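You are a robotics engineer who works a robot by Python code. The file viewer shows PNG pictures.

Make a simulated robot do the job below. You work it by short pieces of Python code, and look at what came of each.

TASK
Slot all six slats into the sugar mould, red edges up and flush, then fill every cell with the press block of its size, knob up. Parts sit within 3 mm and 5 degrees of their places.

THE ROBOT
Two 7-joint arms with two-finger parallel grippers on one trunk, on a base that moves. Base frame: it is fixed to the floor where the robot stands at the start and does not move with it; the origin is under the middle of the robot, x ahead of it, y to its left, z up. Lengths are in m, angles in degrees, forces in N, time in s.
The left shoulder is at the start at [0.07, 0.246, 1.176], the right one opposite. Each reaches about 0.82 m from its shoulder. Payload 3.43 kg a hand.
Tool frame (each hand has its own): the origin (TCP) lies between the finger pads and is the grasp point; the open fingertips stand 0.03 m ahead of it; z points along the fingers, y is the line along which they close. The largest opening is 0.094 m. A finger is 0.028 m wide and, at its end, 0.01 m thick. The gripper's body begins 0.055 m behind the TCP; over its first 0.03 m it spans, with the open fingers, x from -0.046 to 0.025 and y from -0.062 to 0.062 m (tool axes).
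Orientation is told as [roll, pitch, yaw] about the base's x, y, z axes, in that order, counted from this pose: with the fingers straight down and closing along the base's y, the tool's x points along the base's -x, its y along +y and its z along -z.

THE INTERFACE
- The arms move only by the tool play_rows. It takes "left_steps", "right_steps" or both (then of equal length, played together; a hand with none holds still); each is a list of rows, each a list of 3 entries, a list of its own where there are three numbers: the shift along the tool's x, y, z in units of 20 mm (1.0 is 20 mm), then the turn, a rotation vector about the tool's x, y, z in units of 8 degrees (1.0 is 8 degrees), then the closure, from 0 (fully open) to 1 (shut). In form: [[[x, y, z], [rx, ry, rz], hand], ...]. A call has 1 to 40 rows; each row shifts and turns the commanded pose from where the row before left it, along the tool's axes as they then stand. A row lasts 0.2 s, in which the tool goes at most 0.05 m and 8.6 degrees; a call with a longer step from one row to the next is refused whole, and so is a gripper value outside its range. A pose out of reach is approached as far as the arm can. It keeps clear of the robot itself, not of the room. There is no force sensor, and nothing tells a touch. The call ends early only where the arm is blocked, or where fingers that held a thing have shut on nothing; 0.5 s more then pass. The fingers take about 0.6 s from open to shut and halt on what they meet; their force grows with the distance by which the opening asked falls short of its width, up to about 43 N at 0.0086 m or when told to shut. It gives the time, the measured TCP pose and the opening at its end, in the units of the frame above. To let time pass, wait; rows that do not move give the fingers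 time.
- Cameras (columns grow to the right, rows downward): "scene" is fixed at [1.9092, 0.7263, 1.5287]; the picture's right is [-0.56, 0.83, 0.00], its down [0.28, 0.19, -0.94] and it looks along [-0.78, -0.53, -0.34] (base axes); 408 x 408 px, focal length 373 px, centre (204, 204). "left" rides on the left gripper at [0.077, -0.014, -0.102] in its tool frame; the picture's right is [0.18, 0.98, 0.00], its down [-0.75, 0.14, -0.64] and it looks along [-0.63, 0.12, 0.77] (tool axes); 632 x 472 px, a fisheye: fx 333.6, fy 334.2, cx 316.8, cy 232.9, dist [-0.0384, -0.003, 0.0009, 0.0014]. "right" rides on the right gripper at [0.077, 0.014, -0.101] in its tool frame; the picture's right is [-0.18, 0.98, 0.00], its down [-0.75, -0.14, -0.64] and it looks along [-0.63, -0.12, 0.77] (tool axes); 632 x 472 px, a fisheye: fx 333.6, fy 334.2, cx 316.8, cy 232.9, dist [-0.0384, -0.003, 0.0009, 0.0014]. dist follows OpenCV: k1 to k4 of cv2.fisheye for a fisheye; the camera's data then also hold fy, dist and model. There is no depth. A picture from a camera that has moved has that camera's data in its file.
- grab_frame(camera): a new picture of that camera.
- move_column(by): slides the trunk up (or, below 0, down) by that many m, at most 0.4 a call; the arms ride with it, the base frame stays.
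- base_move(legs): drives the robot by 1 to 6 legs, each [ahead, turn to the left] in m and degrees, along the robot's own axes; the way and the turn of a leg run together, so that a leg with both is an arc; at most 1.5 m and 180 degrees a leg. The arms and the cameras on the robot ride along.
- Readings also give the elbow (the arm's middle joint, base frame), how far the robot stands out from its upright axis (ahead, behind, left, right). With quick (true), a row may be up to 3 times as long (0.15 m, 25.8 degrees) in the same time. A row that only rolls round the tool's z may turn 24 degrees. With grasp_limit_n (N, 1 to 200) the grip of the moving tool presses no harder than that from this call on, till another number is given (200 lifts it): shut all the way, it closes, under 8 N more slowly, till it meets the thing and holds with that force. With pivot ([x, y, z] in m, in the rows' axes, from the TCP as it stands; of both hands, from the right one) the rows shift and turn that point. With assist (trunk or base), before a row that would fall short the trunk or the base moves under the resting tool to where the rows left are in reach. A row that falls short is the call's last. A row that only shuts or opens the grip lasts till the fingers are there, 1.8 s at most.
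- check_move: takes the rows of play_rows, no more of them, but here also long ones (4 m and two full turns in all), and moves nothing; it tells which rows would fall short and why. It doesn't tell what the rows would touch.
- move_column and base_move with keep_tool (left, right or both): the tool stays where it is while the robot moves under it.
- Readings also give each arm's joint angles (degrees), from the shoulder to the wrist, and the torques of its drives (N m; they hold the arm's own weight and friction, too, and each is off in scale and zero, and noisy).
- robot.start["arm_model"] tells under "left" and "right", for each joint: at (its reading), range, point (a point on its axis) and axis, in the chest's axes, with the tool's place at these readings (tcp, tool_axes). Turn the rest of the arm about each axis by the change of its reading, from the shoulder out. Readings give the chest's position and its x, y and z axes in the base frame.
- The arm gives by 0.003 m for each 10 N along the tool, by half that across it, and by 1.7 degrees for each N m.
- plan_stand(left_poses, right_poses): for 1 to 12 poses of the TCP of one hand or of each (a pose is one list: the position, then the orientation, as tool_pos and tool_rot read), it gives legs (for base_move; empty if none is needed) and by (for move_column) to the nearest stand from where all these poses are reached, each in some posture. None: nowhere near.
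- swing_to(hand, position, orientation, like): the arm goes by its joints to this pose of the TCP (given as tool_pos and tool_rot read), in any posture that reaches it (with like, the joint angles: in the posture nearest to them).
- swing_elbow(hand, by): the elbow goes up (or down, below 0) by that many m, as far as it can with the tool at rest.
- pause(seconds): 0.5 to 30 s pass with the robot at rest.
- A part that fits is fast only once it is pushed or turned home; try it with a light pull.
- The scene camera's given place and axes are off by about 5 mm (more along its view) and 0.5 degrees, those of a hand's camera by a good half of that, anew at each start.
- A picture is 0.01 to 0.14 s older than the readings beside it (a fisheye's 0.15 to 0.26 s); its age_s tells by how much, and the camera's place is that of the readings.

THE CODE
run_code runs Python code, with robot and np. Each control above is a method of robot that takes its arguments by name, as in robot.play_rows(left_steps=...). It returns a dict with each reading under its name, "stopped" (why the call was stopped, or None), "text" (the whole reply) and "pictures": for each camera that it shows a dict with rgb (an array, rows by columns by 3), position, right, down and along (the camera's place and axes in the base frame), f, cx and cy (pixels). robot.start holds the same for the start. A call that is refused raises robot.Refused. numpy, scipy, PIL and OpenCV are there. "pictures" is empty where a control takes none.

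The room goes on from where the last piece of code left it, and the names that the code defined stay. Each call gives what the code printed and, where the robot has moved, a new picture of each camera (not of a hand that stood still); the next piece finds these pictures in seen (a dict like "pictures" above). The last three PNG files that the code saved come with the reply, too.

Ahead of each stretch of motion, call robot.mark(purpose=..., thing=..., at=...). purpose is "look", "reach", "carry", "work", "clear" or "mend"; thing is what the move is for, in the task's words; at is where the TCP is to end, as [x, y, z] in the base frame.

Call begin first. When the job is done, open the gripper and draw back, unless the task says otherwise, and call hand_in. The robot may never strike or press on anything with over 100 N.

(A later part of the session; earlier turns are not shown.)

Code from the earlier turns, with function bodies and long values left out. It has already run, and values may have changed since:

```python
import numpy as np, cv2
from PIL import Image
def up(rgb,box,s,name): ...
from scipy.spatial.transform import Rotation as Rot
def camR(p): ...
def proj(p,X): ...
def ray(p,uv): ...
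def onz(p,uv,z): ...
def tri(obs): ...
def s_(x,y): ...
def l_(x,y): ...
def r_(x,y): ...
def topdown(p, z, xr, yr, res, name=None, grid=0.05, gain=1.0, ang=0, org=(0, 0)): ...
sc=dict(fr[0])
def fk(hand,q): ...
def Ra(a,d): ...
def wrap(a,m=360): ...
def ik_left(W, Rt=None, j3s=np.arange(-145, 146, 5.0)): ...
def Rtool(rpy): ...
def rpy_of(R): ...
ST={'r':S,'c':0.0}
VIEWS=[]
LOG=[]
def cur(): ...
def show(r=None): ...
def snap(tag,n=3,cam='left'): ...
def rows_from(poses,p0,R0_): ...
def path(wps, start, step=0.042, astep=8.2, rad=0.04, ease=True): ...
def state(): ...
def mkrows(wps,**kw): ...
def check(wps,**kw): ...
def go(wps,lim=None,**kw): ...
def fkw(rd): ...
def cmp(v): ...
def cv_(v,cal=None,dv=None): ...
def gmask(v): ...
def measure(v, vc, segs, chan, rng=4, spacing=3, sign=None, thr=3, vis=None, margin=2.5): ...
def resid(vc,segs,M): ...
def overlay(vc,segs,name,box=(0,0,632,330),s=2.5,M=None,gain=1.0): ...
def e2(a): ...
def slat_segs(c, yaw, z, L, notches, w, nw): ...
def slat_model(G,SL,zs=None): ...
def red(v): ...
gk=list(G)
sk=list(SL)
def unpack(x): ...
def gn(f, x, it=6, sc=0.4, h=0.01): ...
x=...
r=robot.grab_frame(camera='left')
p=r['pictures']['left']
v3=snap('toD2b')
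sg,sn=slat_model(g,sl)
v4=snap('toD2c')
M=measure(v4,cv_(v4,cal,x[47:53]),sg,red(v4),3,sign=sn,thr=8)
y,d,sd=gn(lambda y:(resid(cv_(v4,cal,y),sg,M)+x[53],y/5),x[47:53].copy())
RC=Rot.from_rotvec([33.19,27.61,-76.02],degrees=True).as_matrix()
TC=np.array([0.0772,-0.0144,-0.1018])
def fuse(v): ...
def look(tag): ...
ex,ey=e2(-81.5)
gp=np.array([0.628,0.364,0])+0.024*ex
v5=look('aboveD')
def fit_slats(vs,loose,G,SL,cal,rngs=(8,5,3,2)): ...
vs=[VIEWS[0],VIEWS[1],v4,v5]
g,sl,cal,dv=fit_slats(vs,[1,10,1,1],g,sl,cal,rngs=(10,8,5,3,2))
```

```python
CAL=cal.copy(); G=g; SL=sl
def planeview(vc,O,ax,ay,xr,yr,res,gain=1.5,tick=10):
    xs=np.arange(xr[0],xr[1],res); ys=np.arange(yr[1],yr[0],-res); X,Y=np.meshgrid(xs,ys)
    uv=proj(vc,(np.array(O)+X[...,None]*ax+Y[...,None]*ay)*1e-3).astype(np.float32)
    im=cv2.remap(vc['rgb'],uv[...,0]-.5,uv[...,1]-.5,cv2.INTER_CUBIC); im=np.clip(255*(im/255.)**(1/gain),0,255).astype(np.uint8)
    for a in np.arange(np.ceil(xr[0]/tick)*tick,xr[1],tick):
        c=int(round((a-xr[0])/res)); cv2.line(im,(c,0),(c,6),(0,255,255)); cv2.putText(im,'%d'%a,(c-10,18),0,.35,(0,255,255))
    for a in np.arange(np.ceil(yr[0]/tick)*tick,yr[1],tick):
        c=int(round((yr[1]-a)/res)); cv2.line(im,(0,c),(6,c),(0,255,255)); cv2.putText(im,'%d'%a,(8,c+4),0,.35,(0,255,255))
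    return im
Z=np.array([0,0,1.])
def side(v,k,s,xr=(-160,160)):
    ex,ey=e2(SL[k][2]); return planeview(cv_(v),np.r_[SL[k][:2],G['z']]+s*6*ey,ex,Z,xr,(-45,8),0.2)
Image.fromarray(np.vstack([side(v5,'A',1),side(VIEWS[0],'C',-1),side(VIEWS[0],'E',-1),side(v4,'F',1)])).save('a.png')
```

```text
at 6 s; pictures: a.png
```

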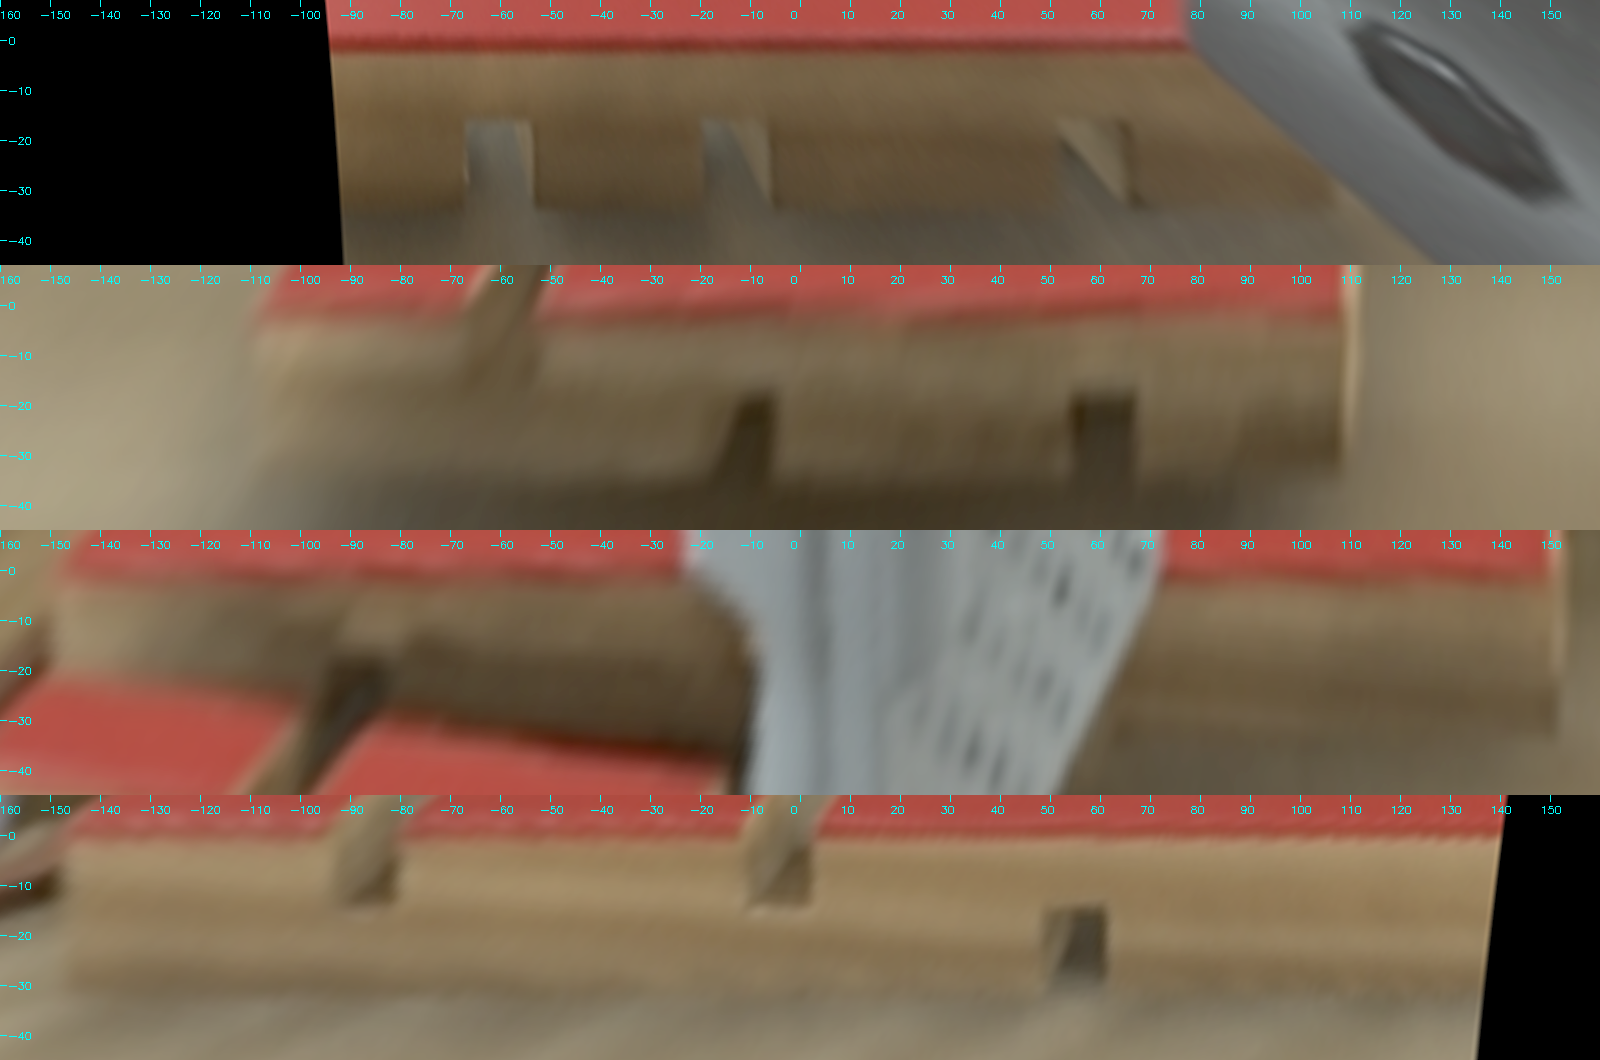

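```python
G['YD']=-12.
go([[0.6302,0.3382,0.949,0,0,-81.0,0.68]],step=0.02)
def grip(c,lim=None):
    ex={} if lim is None else {'grasp_limit_n':lim}; s0=state()
    ST['r']=robot.play_rows(left_steps=[[[0,0,0],[0,0,0],c]],**ex); ST['c']=c; LOG.append((s0,s0,state())); show()
grip(1)
v6=look('gripD'); show()
cmd=LOG[0][0].copy()
for a,b,c in LOG:
    cmd=cmd+(b-a); print('vs target',((c-b)[:6]*[1e3,1e3,1e3,1,1,1]).round(1),'vs accumulated',((c-cmd)[:6]*[1e3,1e3,1e3,1,1,1]).round(1))
overlay(cv_(v6),slat_model(G,SL)[0],'a.png');
```

```text
t 6.8 stop None pos [0.6296, 0.3367, 0.9506] rot [-0.2, -0.3, -81.1] open 0.0299 
 q [114.3, 28.7, 30.9, 60.6, -22.3, -77.4, -49.4] tq [18.03, -2.18, 5.66, -7.19, 0.1, 0.16, -0.07] base [-0.0012, 0.0004, -0.1] chest [-0.0007, 0.0006, 1.1757]
 rows 2 err mm [-0.6 -1.5  1.6] deg [-0.2 -0.3 -0.1]
t 7.3 stop None pos [0.6295, 0.3368, 0.9505] rot [-0.2, -0.3, -81.1] open 0.0111 
 q [114.4, 28.7, 30.9, 60.7, -22.4, -77.3, -49.4] tq [17.71, -2.65, 5.94, -7.29, 0.06, 0.13, 0.0] base [-0.0012, 0.0004, -0.1] chest [-0.0006, 0.0006, 1.1757]
t 7.8 stop None pos [0.6295, 0.3368, 0.9505] rot [-0.2, -0.3, -81.1] open 0.0111 
 q [114.4, 28.7, 30.9, 60.7, -22.4, -77.3, -49.4] tq [17.85, -2.83, 5.9, -7.66, 0.14, 0.05, -0.13] base [-0.0012, 0.0004, -0.1] chest [-0.0006, 0.0006, 1.1757]
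vs target [ 0.6 -1.1 -0.6  0.2 -0.1  0.1] vs accumulated [ 0.6 -1.1 -0.6  0.2 -0.1  0.1]
vs target [ 0.1  0.7 -1.2 -0.5  0.  -0.2] vs accumulated [ 0.7 -0.4 -1.8 -0.3 -0.1 -0.1]
vs target [-1.7  0.9  0.4  0.3  0.  -0.2] vs accumulated [-0.8  0.5 -1.5  0.2  0.  -0.2]
vs target [-0.6 -1.5  1.6 -0.2 -0.3 -0.1] vs accumulated [-1.4 -1.1  0.3  0.1 -0.3 -0.3]
vs target [-0.1  0.1 -0.1  0.   0.   0. ] vs accumulated [-1.5 -1.   0.2  0.1 -0.3 -0.3]
at 8 s; pictures: scene, left, a.png
```

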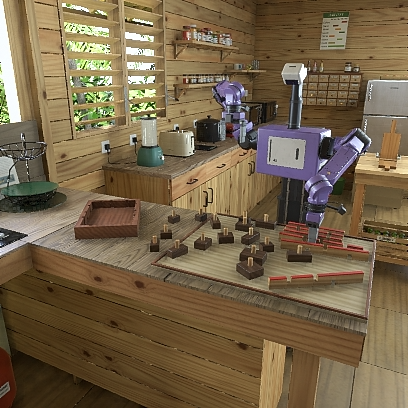

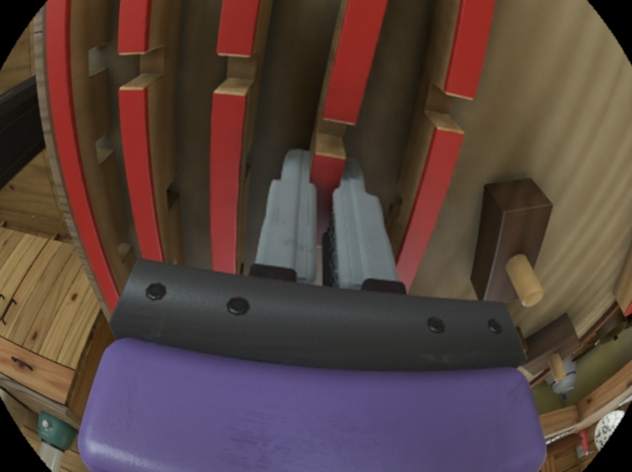

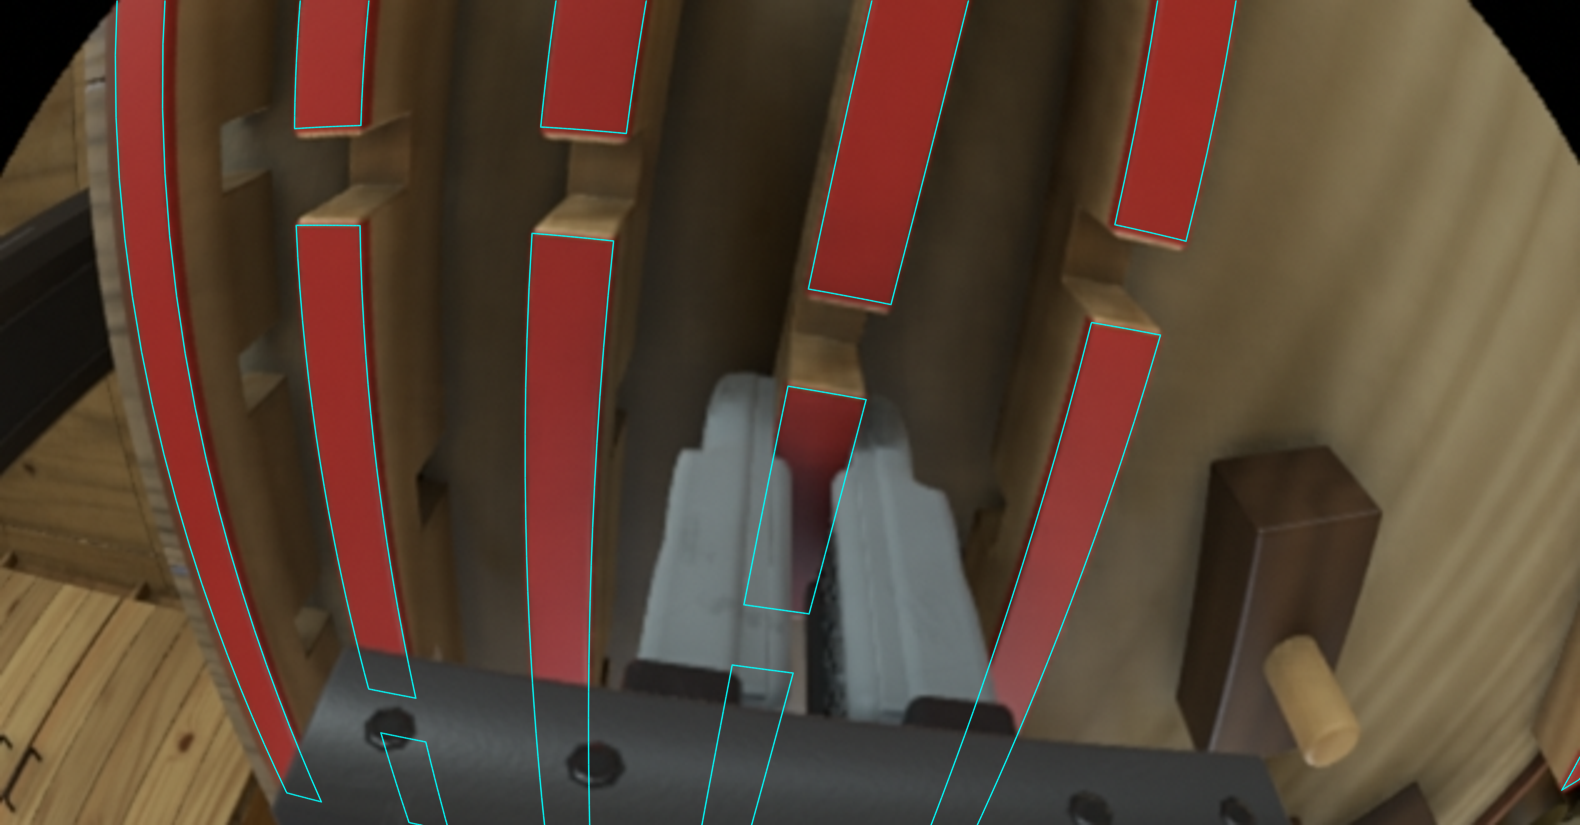

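```python
vs=[VIEWS[0],VIEWS[1],v4,v5,v6]
g,sl,cal,dv=fit_slats(vs,[1,10,1,1,1],G,SL,CAL,rngs=(3,2)); CAL=cal.copy(); G=g; SL=sl
sc['rgbf']=sc['rgb'].astype(np.float32); sc['cam']='scene'
sg,sn=slat_model(G,SL); y=np.zeros(6)
# hand-picked slat ends for a first alignment
def endp(k,s): return (np.r_[SL[k][:2],G['z']]+s*e2(SL[k][2])[0]*(G['LS'] if k in 'ABC' else G['LL'])/2)*1e-3
PP=np.array([endp('A',1),endp('A',-1),endp('E',1),endp('E',-1),endp('F',1),endp('F',-1)]); UV=np.array([s_(913,171),s_(1136,207),s_(885,241),s_(1235,290),s_(1213,370),s_(836,395)])
kn=[tri([(cv_(VIEWS[0]),l_(140,352)),(cv_(VIEWS[1],None,dv[1]),l_(219,690))]),tri([(cv_(VIEWS[0]),l_(200,207)),(cv_(VIEWS[1],None,dv[1]),l_(188,567))])]; print(kn)
PP=np.r_[PP,[k[0] for k in kn]]; UV=np.r_[UV,[s_(564,117),s_(622,135)]]
y,d,sd=gn(lambda y:((proj(cv_(sc,None,y),PP)-UV).ravel(),y/[.5,.5,.5,7,7,7]),y); print(y.round(2),d.round(1))
SCY=y; scc=cv_(sc,None,y)
m_=lambda x,y:np.array([68+x/14,190+y/14])
for z in (0.94,0.95): print(z,[onz(scc,m_(*q),z).round(3) for q in [(88,533),(970,487),(1008,128),(290,145)]])
print('bottom',[onz(scc,m_(*q),0.903).round(3) for q in [(103,692),(978,655)]])
print(tri([(scc,m_(970,487)),(cv_(VIEWS[0]),l_(157,698))]))
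```

```text
[526, 826, 851, 743, 649] 0.3726058524367117 0.14702169919747854
{'LL': 298.93, 'LS': 215.47, 'XB': 53.59, 'XA': -6.2, 'XC': -89.89, 'YF': 59.97, 'YD': -12.0, 'YE': -59.83, 'w': 11.96, 'nw': 15.5, 'z': 941.03}
{'A': array([514.02, 308.38, -81.01]), 'B': array([553.43, 314.59,  99.01]), 'C': array([592.67, 321.13, -80.97]), 'D': array([626.34, 361.75, -80.94]), 'E': array([664.17, 389.03, -75.03]), 'F': array([878.86, 438.23, 132.82])}
[ 0.18  0.1   0.09  0.16 -1.1  -0.95]
-0.4942958676651016
[[ 0.04 -0.   -0.04 -0.04 -0.07  0.12]
 [-0.19  0.27  0.14  1.31  1.94  0.14]
 [-0.05  0.03 -0.02  0.02 -0.21 -0.47]
 [-0.02 -0.07  0.01  0.06  0.03  0.11]
 [ 0.05  0.08  0.05 -0.05  0.23  0.23]]
[ 1.28  0.87  0.35  0.26  0.5   0.3  30.    0.29  0.06  0.08  2.62  1.04  1.12  0.28  0.98  1.01  0.27  0.94  0.94  0.27  1.03  1.04  0.27  1.12  1.1   0.28
  1.74  1.59  0.29  0.07  0.18  0.21  1.24  1.84  2.05  0.03]
[(array([ 0.62144058, -0.17670769,  0.94539476]), [array([ 0.3, -0.8]), array([0.2, 0.7])]), (array([ 0.55084131, -0.14575813,  0.91067684]), [array([-0.3,  0.7]), array([-0.2, -0.6])])]
[-0.02  0.32  0.26 -5.75 -2.86  1.94] [ 0.4  0.  -0.4  0.4  0.1 -0.4 -0.5 -0.  -1.1 -0.6  0.8  0.   0.1  0.4 -0.1 -0.1]
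0.94 [array([ 1.072, -0.478,  0.94 ]), array([ 0.903, -0.297,  0.94 ]), array([ 0.661, -0.514,  0.94 ]), array([ 0.817, -0.704,  0.94 ])]
0.95 [array([ 1.086, -0.458,  0.95 ]), array([ 0.92 , -0.279,  0.95 ]), array([ 0.682, -0.493,  0.95 ]), array([ 0.836, -0.68 ,  0.95 ])]
bottom [array([ 1.089, -0.455,  0.903]), array([ 0.93 , -0.271,  0.903])]
(array([ 0.92675713, -0.27260978,  0.95343719]), [array([0. , 0.1]), array([-0.1,  0.1])])
at 8 s; pictures: none, as the robot has not moved
```

```python
cmd=LOG[0][0].copy()
for a,b,c in LOG: cmd=cmd+(b-a)
cmd[:3]+=[-0.0005,-0.0004,-0.0005]; cmd[3:6]+=[0,-0.1,-0.1]; cmd[6]=1; ST['cmd']=cmd
def mkrows(wps,**kw):
    s0=ST['cmd'].copy(); s0[6]=ST['c']; P=path(wps,s0,**kw)
    return rows_from([(x[:3],Rtool(x[3:6]),x[6]) for x in P],s0[:3],Rtool(s0[3:6]))
def go(wps,lim=None,**kw):
    rows=mkrows(wps,**kw); ex={} if lim is None else {'grasp_limit_n':lim}; s0=state()
    r=robot.play_rows(left_steps=rows,**ex); ST['r']=r; ST['c']=wps[-1][6]; ST['cmd']=np.array(wps[-1],float); LOG.append((s0,np.array(wps[-1],float),state()))
    show(); e=state()-np.array(wps[-1]); print(' rows',len(rows),'err mm',(e[:3]*1e3).round(1),'deg',wrap(e[3:6]).round(2))
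    if r['stopped']: print(r['text']); raise RuntimeError('stopped')
    return r
def base(legs):
    a=ST['r']; s0=state(); r=robot.base_move(legs=legs); ST['r']=r; show(); s1=state()
    dh=wrap(r['robot x, y, heading'][2]-a['robot x, y, heading'][2]); e=ST['cmd']-s0
    c=ST['cmd'].copy(); c[:3]=s1[:3]+Ra([0,0,1],dh)@e[:3]; c[5]+=dh; ST['cmd']=c
    if r['stopped']: print(r['text']); raise RuntimeError('stopped')
robot.mark(purpose='carry',thing='first slat into the sugar mould',at=[0.911,-0.467,0.96])
c=ST['cmd']
go([[c[0],c[1],1.045,0,0,c[5],1],[0.60,0.30,1.13,0,0,-10,1]],rad=0.025)
v7=look('liftD')
base([[0,-54.9]]); v8=look('turn1')
```

```text
t 10.7 stop None pos [0.5997, 0.3016, 1.1287] rot [-0.1, -0.2, -9.9] open 0.0111 
 q [140.3, 19.3, 17.0, 68.4, 0.8, -91.1, 25.1] tq [16.43, -3.78, 4.63, -9.25, 0.1, 0.07, -0.06] base [-0.0012, 0.0004, -0.1] chest [-0.0004, 0.0006, 1.1762]
 rows 12 err mm [-0.3  1.6 -1.3] deg [-0.1 -0.2  0.1]
t 14.4 stop None pos [0.5944, -0.3104, 1.1292] rot [0.0, -0.4, -64.0] open 0.0111 
 q [140.4, 19.4, 16.9, 68.6, 0.7, -90.9, 25.0] tq [16.53, -3.28, 4.87, -9.22, 0.16, 0.04, -0.07] base [-0.0007, -0.001, -54.1] chest [-0.0008, 0.0001, 1.1761]
at 15 s; pictures: scene, right, left
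```

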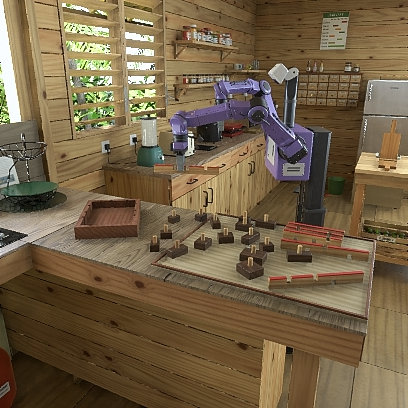

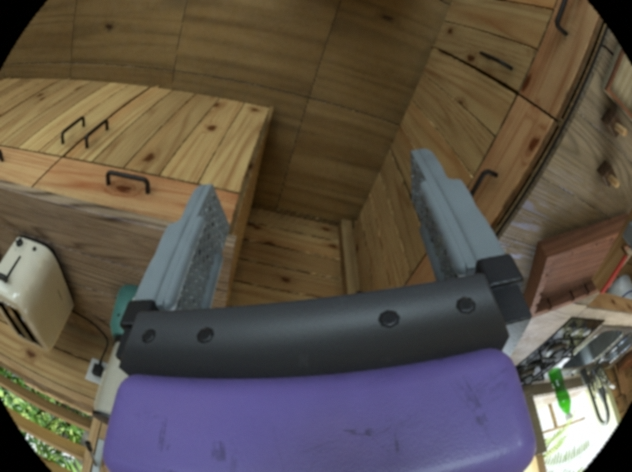

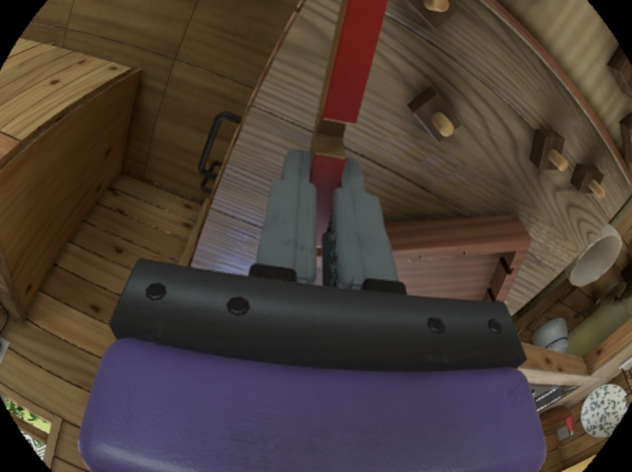

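```python
vc=cv_(v8)
E=[onz(vc,np.array(q,float),0.903) for q in [(302,10),(250,108),(192,262)]]; print(np.round(E,3))
print('corner',onz(vc,np.array([141,69.]),0.0),onz(vc,np.array([141,69.]),0.1))
b=np.array([0.223,-0.308,0]); n_=e2(9)[0]; print([(e-b)@n_ for e in E])
if min((e-b)@n_ for e in E)>0.305:
    base([[0.378,0]]); v9=look('drive1')
```

```text
[[ 0.54  -0.261  0.903]
 [ 0.556 -0.376  0.903]
 [ 0.597 -0.627  0.903]]
corner [ 0.08931992 -0.81990644  0.        ] [ 0.12651853 -0.77320744  0.1       ]
[np.float64(0.32026308280754534), np.float64(0.3181227005031937), np.float64(0.31911685721398997)]
t 17.8 stop None pos [0.8116, -0.6142, 1.1289] rot [0.0, -0.3, -64.2] open 0.011 
 q [140.4, 19.4, 17.0, 68.6, 0.8, -90.9, 25.0] tq [16.11, -3.65, 5.03, -9.54, 0.18, -0.02, -0.04] base [0.2173, -0.3047, -54.7] chest [0.2183, -0.3029, 1.1766]
at 18 s; pictures: scene, right, left
```

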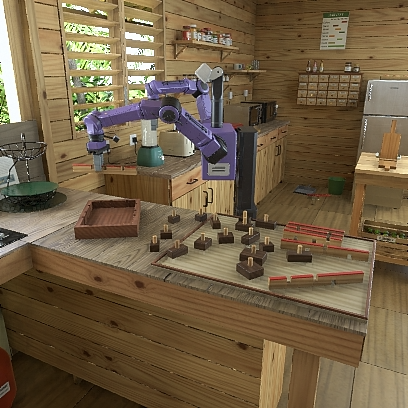

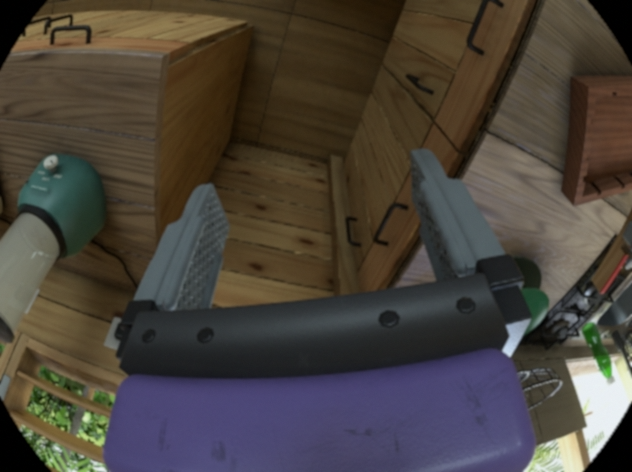

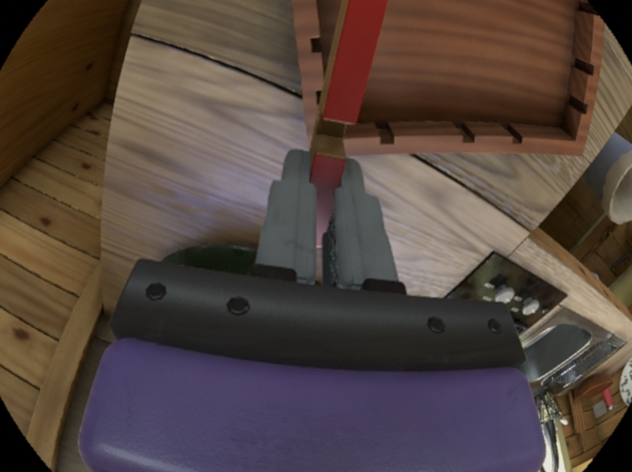

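```python
check([[0.83,-0.52,1.11,0,0,-5,1],[0.911,-0.467,1.02,0,0,41.5,1],[0.911,-0.467,0.96,0,0,41.5,1]])
go([[0.83,-0.52,1.11,0,0,-5,1]]); v10=look('overM1')
topdown(cv_(v9),0.952,(-0.19,0.19),(-0.15,0.15),0.0004,'a.png',ang=41.5,org=(0.885,-0.474),gain=1.3)
topdown(cv_(v10),0.952,(-0.19,0.19),(-0.15,0.15),0.0004,'b.png',ang=41.5,org=(0.885,-0.474),gain=1.3)
topdown(cv_(v8),0.952,(-0.19,0.19),(-0.15,0.15),0.0004,'c.png',ang=41.5,org=(0.885,-0.474),gain=1.3);
```

```text
15 rows: every row is in reach
t 20.6 stop None pos [0.829, -0.5183, 1.1068] rot [-0.3, -0.3, -4.7] open 0.011 
 q [154.2, 17.4, -4.3, 87.7, 6.4, -76.5, 65.9] tq [14.21, -6.15, 3.11, -9.39, 0.18, 0.08, -0.02] base [0.2173, -0.3047, -54.7] chest [0.2184, -0.3032, 1.1765]
 rows 9 err mm [-1.   1.7 -3.2] deg [-0.3 -0.3  0.3]
at 21 s; pictures: scene, left, a.png, b.png, c.png
```

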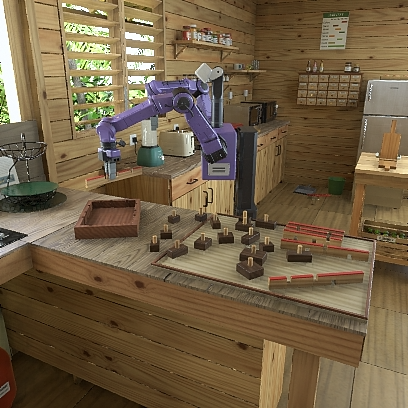

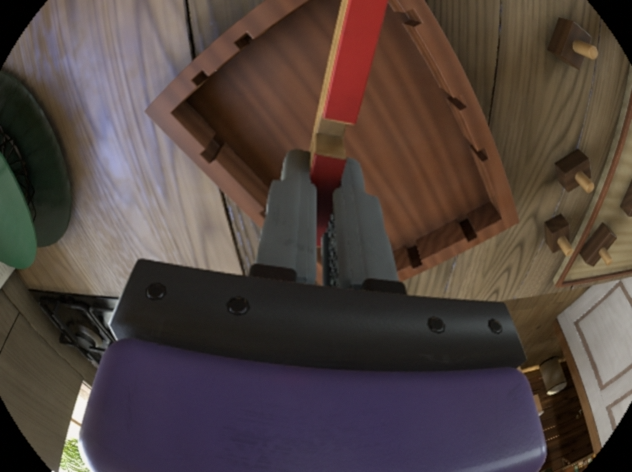

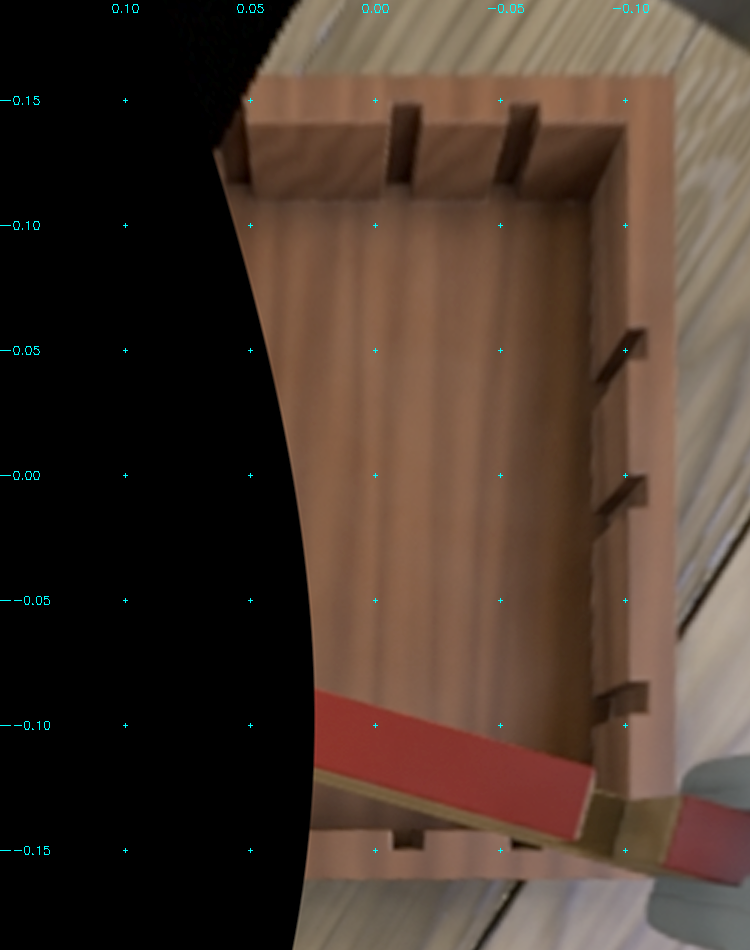

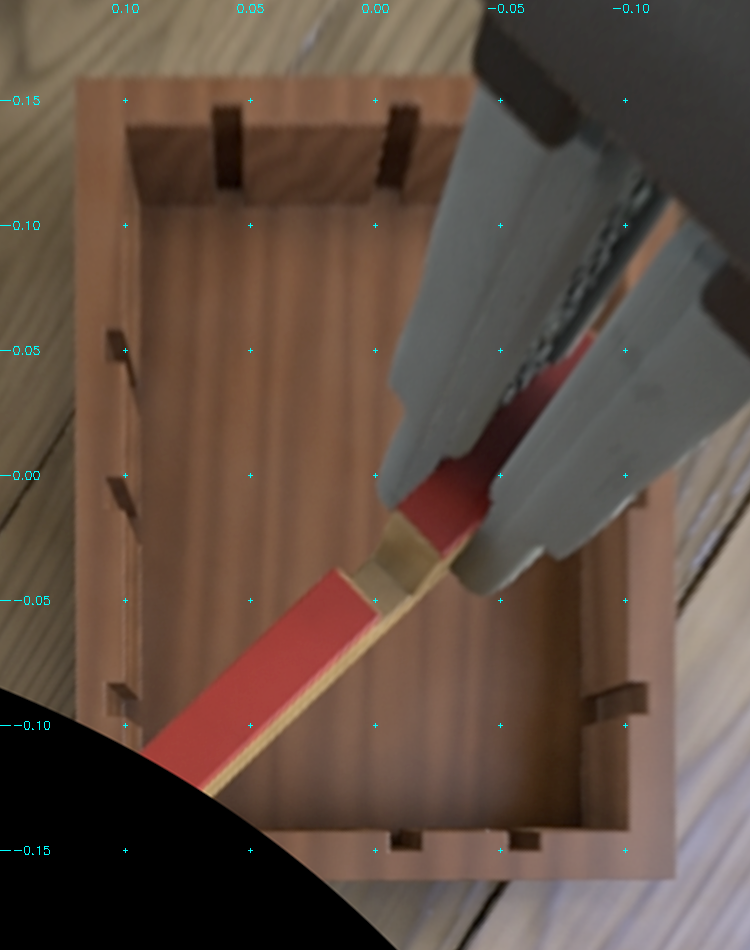

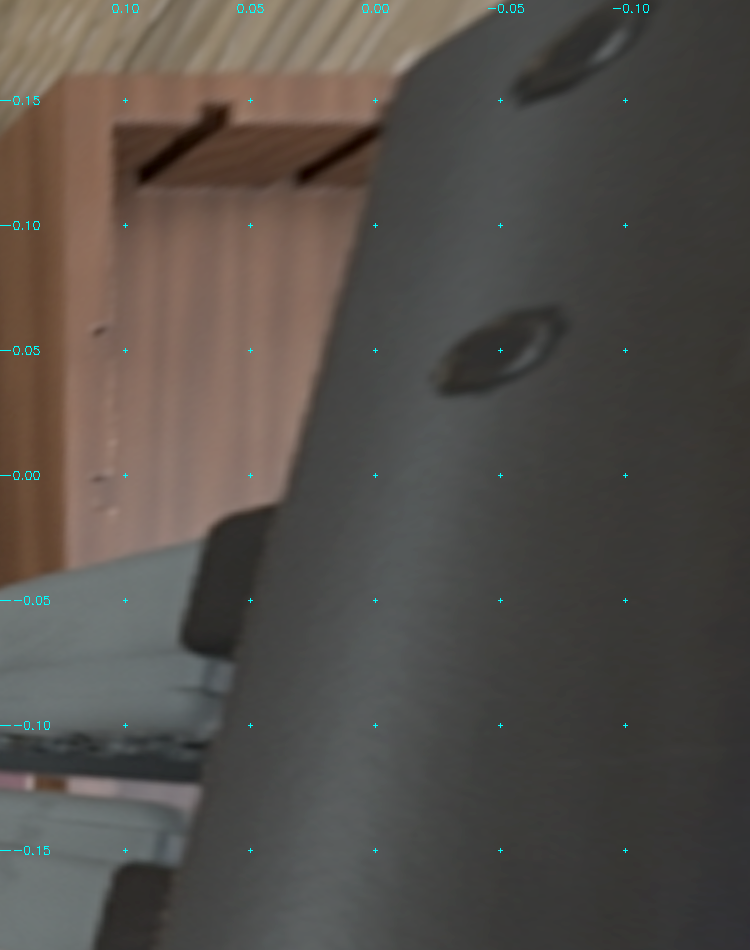

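```python
MO=dict(x=884.7,y=-474.8,yaw=41.5,z=950.,OX=162,OY=120.5,IX=142,IY=101,gd=8,gw=13,XB=53.6,XA=-6.2,XC=-89.9,YF=60,YD=-12,YE=-60,dep=32)
def mw(m,X,Y,dz=0):
    ex,ey=e2(m['yaw']); return (np.array([m['x'],m['y'],m['z']+dz])+X*ex+Y*ey)*1e-3
def mould_segs(m,floor=False):
    s=[]; OX,OY,IX,IY,gd,h=m['OX'],m['OY'],m['IX'],m['IY'],m['gd'],m['gw']/2
    for sg in (1,-1):
        s+=[((-OX,sg*OY),(OX,sg*OY)),((sg*OX,-OY),(sg*OX,OY))]
        xs=[m['XC'],m['XA'],m['XB']]; b=[-IX]+[a for n in xs for a in (n-h,n+h)]+[IX]
        s+=[((a,sg*IY),(c,sg*IY)) for a,c in zip(b[::2],b[1::2])]
        for n in xs: s+=[((n-h,sg*IY),(n-h,sg*(IY+gd))),((n+h,sg*IY),(n+h,sg*(IY+gd))),((n-h,sg*(IY+gd)),(n+h,sg*(IY+gd)))]
        ys=[m['YE'],m['YD'],m['YF']]; b=[-IY]+[a for n in ys for a in (n-h,n+h)]+[IY]
        s+=[((sg*IX,a),(sg*IX,c)) for a,c in zip(b[::2],b[1::2])]
        for n in ys: s+=[((sg*IX,n-h),(sg*(IX+gd),n-h)),((sg*IX,n+h),(sg*(IX+gd),n+h)),((sg*(IX+gd),n-h),(sg*(IX+gd),n+h))]
    s=np.array(s,float); ex,ey=e2(m['yaw'])
    return (np.array([m['x'],m['y'],m['z']])+s[...,:1]*ex+s[...,1:]*ey)*1e-3
def mask_slat(v):
    m=gmask(v).astype(np.uint8); cv2.fillPoly(m,[np.array([(335,0),(394,0),(352,165),(335,290),(300,290),(303,150)])],1); v['_m']=m>0
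def lchan(v): return 60*np.log(v['rgbf']+12)
t=mw(MO,24.5,-12)
go([[t[0],t[1],1.035,0,0,41.5,1]],step=0.035); v11=look('overM2')
def fit_mould(vs,MO,rngs=(5,3,2,1.5)):
    mk=[k for k in MO if k!='dep']; n=len(mk); x=np.r_[[MO[k] for k in mk],CAL,np.zeros(6*len(vs))].astype(float); xi=x.copy()
    U=lambda x:dict(MO,**dict(zip(mk,x[:n]))); V=lambda x,i:cv_(vs[i],x[n:n+6],x[n+6+6*i:n+12+6*i])
    for rng in rngs:
        Ms=[measure(v,V(x,i),mould_segs(U(x)),lchan(v),rng,thr=2.0,margin=2,spacing=2.5) for i,v in enumerate(vs)]
        def f(x):
            sg=mould_segs(U(x))
            return np.concatenate([resid(V(x,i),sg,M) for i,M in enumerate(Ms)]),np.r_[(x[n:n+6]-CAL)/[.1,.15,.15,1.3,1.9,2],(x[:n]-xi[:n])/20,(x[n+6:].reshape(-1,6)/[.1,.1,.1,.6,.6,.6]).ravel()]
        x,d,sd=gn(f,x,sc=0.3)
    print([len(M) for M in Ms],d.std(),np.median(abs(d))); print({k:float(round(a,2)) for k,a in U(x).items()}); print(x[n:].reshape(-1,6).round(2)); print(sd[:n+6].round(2))
    return U(x),x[n:n+6],x[n+6:].reshape(-1,6),Ms
mv=[v9,v10,v11]
for v in mv: mask_slat(v)
mo,cal,dv,Ms=fit_mould(mv,MO)
overlay(cv_(v10,cal,dv[1]),mould_segs(mo),'a.png',box=(130,0,530,290),s=3.5,gain=1.3)
overlay(cv_(v11,cal,dv[2]),mould_segs(mo),'b.png',gain=1.3);
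```

```text
t 23.0 stop None pos [0.9119, -0.4662, 1.0326] rot [-0.3, 0.1, 41.9] open 0.011 
 q [141.7, 18.5, -17.8, 79.6, 15.9, -68.6, 91.3] tq [15.34, -8.22, 1.24, -9.45, 0.15, 0.16, -0.04] base [0.2173, -0.3047, -54.7] chest [0.2184, -0.3031, 1.1765]
 rows 7 err mm [ 0.9  1.4 -2.4] deg [-0.3  0.1  0.4]
[345, 534, 462] 0.5429945183269496 0.24300733522722054
{'x': 887.39, 'y': -472.9, 'yaw': 41.62, 'z': 947.48, 'OX': 164.05, 'OY': 121.98, 'IX': 144.01, 'IY': 102.65, 'gd': 7.8, 'gw': 12.82, 'XB': 53.84, 'XA': -6.4, 'XC': -90.36, 'YF': 60.41, 'YD': -12.58, 'YE': -60.47, 'dep': 32.0}
[[ 0.25  0.02  0.05 -0.08 -1.31 -1.15]
 [ 0.01 -0.04  0.   -0.22  0.11  0.46]
 [ 0.06 -0.06 -0.01  0.42  0.02 -0.24]
 [-0.04 -0.04  0.02 -0.2  -0.14 -0.22]]
[ 0.93  0.68  0.16  2.54  1.09  0.82  0.96  0.69  0.11  0.19  0.41  0.2   0.63 20.    0.25  0.59  0.06  0.11  0.12  0.65  1.33  1.55]
at 23 s; pictures: scene, left, a.png, b.png
```

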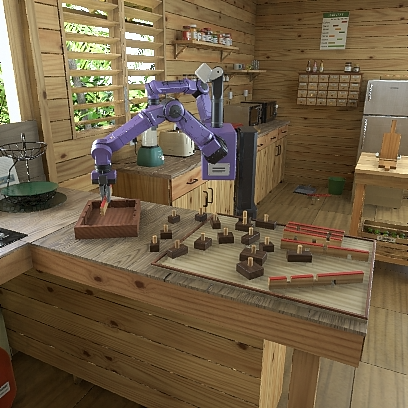

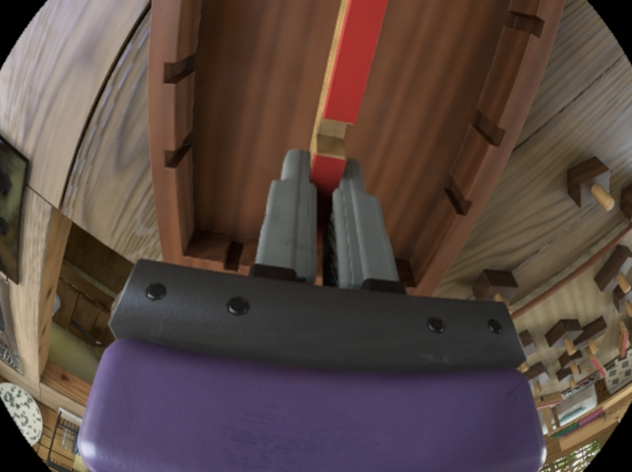

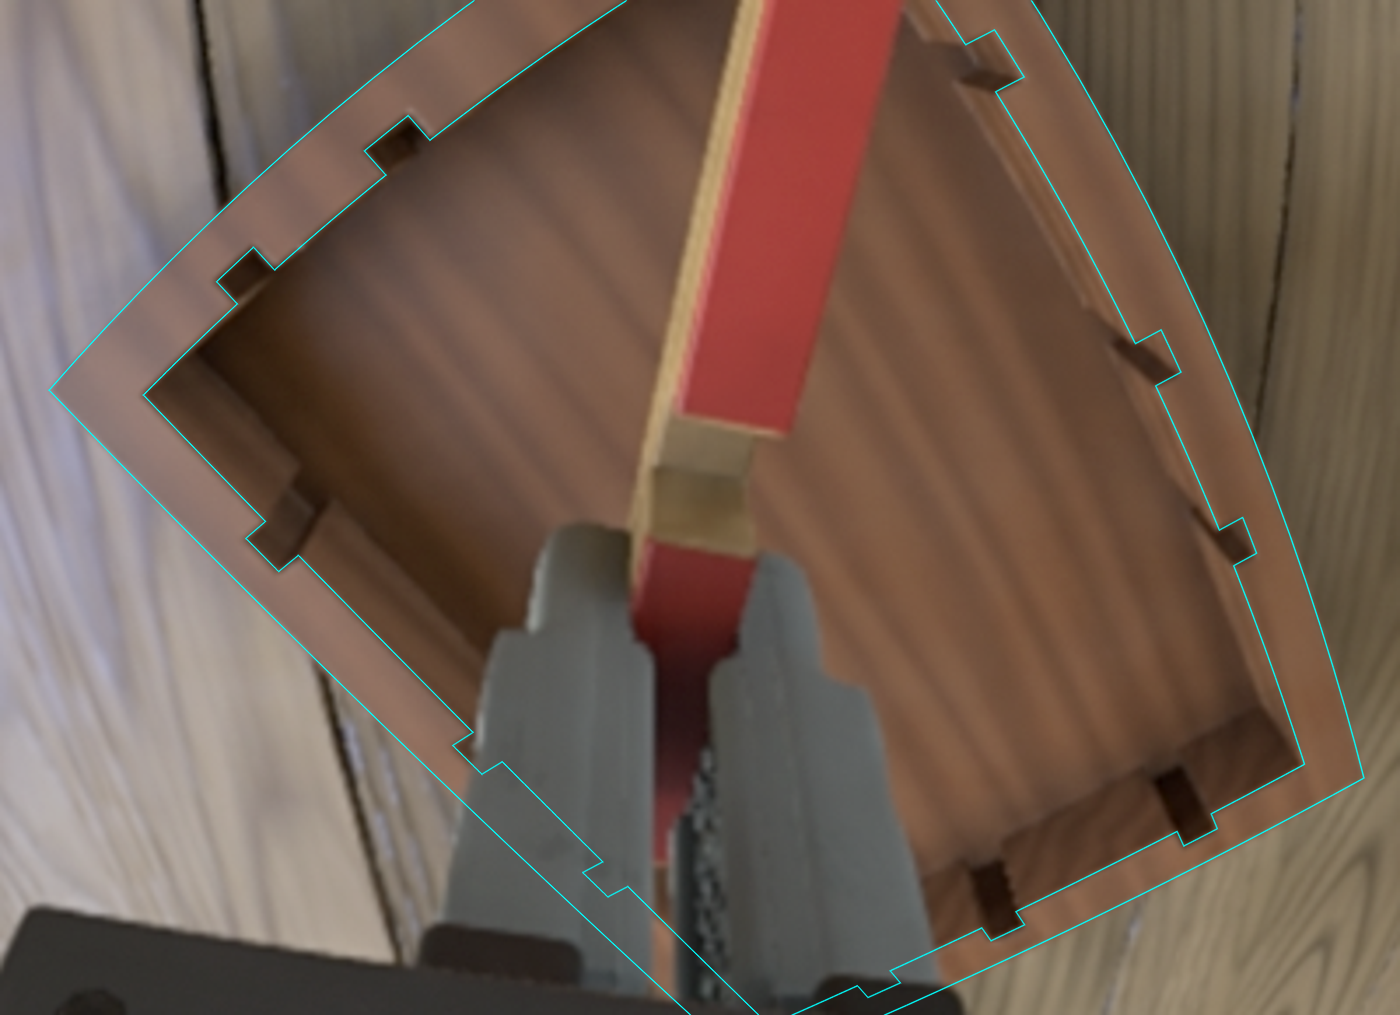

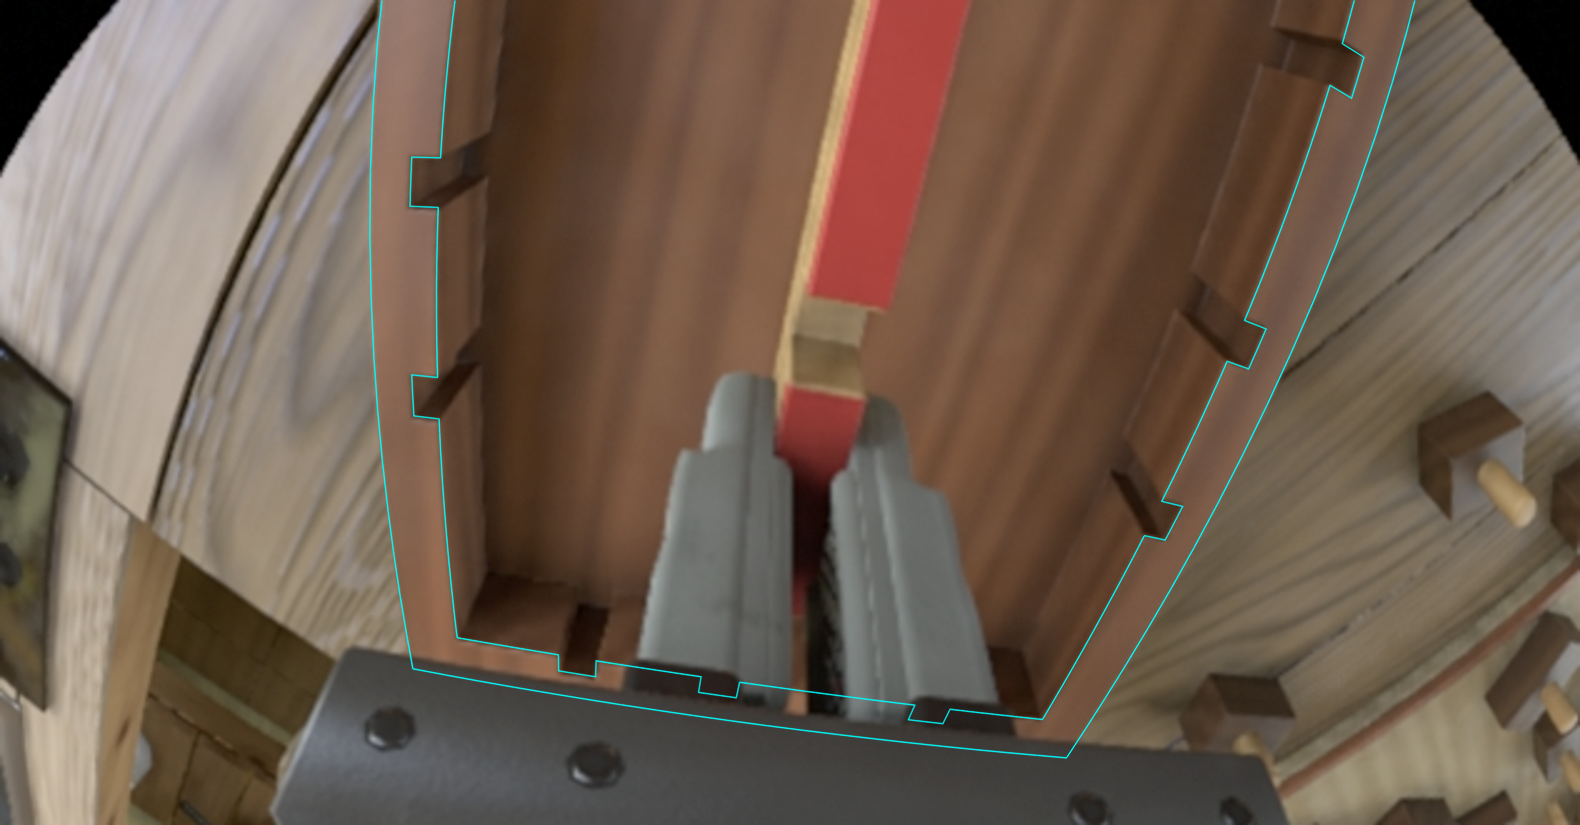

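```python
def lchan(v): return v['rgbf']
def band(sg,sn,cp,dz=0.0014):
    # the camera-facing long edges show the foot of the red side band
    sg=sg.copy(); sn=np.array(sn); lng=(np.arange(len(sg))%4)<2
    face=((cp-sg[:,0])*(-sn)).sum(1)>0; sg[lng&face,:,2]-=dz; return sg
def joint(svs,mvs,G,SL,MO,rngs=(2.5,1.5,1.5)):
    gk_=['LL','LS','XB','XA','XC','YF','YD','YE','w','nw','z']; mk=['x','y','yaw','z','OX','OY','IX','IY','gd','gw']; al=svs+mvs
    x=np.r_[[G[k] for k in gk_],np.concatenate([SL[k] for k in sk]),CAL,[MO[k] for k in mk],0,np.zeros(6*len(al))].astype(float); xi=x.copy()
    def U(x):
        g=dict(zip(gk_,x[:11])); m=dict(MO,**dict(zip(mk,x[35:45]))); m.update({k:g[k] for k in gk_[2:8]}); return g,{k:x[11+3*i:14+3*i] for i,k in enumerate(sk)},m
    V=lambda x,i:cv_(al[i],x[29:35],x[46+6*i:52+6*i])
    for rng in rngs:
        g,sl,m=U(x); sg,sn=slat_model(g,sl)
        Ms=[measure(v,V(x,i),band(sg,sn,v['position']),red(v),rng+.5,sign=sn,thr=8,margin=1.5) if i<len(svs) else measure(v,V(x,i),mould_segs(m),lchan(v),rng,thr=1.2,margin=1.3,spacing=2) for i,v in enumerate(al)]
        def f(x):
            g,sl,m=U(x); sg,sn=slat_model(g,sl); ms=mould_segs(m)
            return np.concatenate([resid(V(x,i),band(sg,sn,al[i]['position']),M)+x[45] if i<len(svs) else resid(V(x,i),ms,M) for i,M in enumerate(Ms)]),np.r_[x[29:35]/[.3,.3,.3,2.5,2.5,2.5],(x[:29]-xi[:29])/20,x[45],(x[46:].reshape(-1,6)/[.08,.08,.08,.5,.5,.5]).ravel()]
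        x,d,sd=gn(f,x,sc=0.3,it=4)
    g,sl,m=U(x); k=np.cumsum([len(M) for M in Ms])[:-1]
    print([(len(a),round(float(np.median(abs(a))),2)) for a in np.split(d,k)]); R_=lambda D:{k:np.round(a,2).tolist() for k,a in D.items()}
    print(R_(g),R_(sl),R_(m),x[29:35].round(2),x[45],x[46:].reshape(-1,6).round(2),sd[:46].round(2),sep='\n'); return g,sl,m,x[29:35],x[46:].reshape(-1,6),x[45]
CAL=cal.copy()
G,SL,MO,CAL,dv,RB=joint([VIEWS[0],v4,v5,v6],mv,G,SL,mo)
```

```text
[(529, 0.13), (852, 0.09), (780, 0.1), (775, 0.22), (449, 0.21), (705, 0.23), (599, 0.2)]
{'LL': 299.28, 'LS': 215.73, 'XB': 53.59, 'XA': -6.2, 'XC': -89.8, 'YF': 59.94, 'YD': -11.99, 'YE': -59.91, 'w': 12.05, 'nw': 15.28, 'z': 940.8}
{'A': [514.07, 308.63, -80.97], 'B': [553.54, 314.73, 99.06], 'C': [592.86, 321.19, -80.89], 'D': [626.69, 361.92, -80.92], 'E': [664.61, 389.29, -74.95], 'F': [879.96, 439.33, 132.86]}
{'x': 887.08, 'y': -473.57, 'yaw': 41.72, 'z': 948.17, 'OX': 163.28, 'OY': 121.9, 'IX': 143.48, 'IY': 101.92, 'gd': 7.93, 'gw': 13.29, 'XB': 53.59, 'XA': -6.2, 'XC': -89.8, 'YF': 59.94, 'YD': -11.99, 'YE': -59.91, 'dep': 32}
[ 0.17  0.06  0.12  0.38 -1.15 -0.91]
-0.2635342587087119
[[ 0.01 -0.02 -0.05 -0.06 -0.11  0.03]
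 [-0.03  0.   -0.01 -0.08 -0.2  -0.48]
 [ 0.01 -0.02  0.02  0.2   0.    0.09]
 [ 0.07  0.06  0.04 -0.06  0.31  0.36]
 [-0.01 -0.05  0.02 -0.22  0.08  0.37]
 [ 0.01 -0.06  0.05  0.55 -0.01 -0.16]
 [-0.06  0.01 -0.06 -0.33 -0.06 -0.22]]
[0.81 0.57 0.18 0.12 0.27 0.23 0.16 0.2  0.05 0.06 2.52 0.5  0.62 0.16 0.47 0.51 0.16 0.46 0.48 0.16 0.47 0.46 0.16 0.5  0.48 0.16 1.02 0.88 0.18 0.05 0.1
 0.12 0.48 1.63 1.92 0.5  0.47 0.16 2.58 0.45 0.33 0.39 0.28 0.07 0.11 0.03]
at 23 s; pictures: none, as the robot has not moved
```

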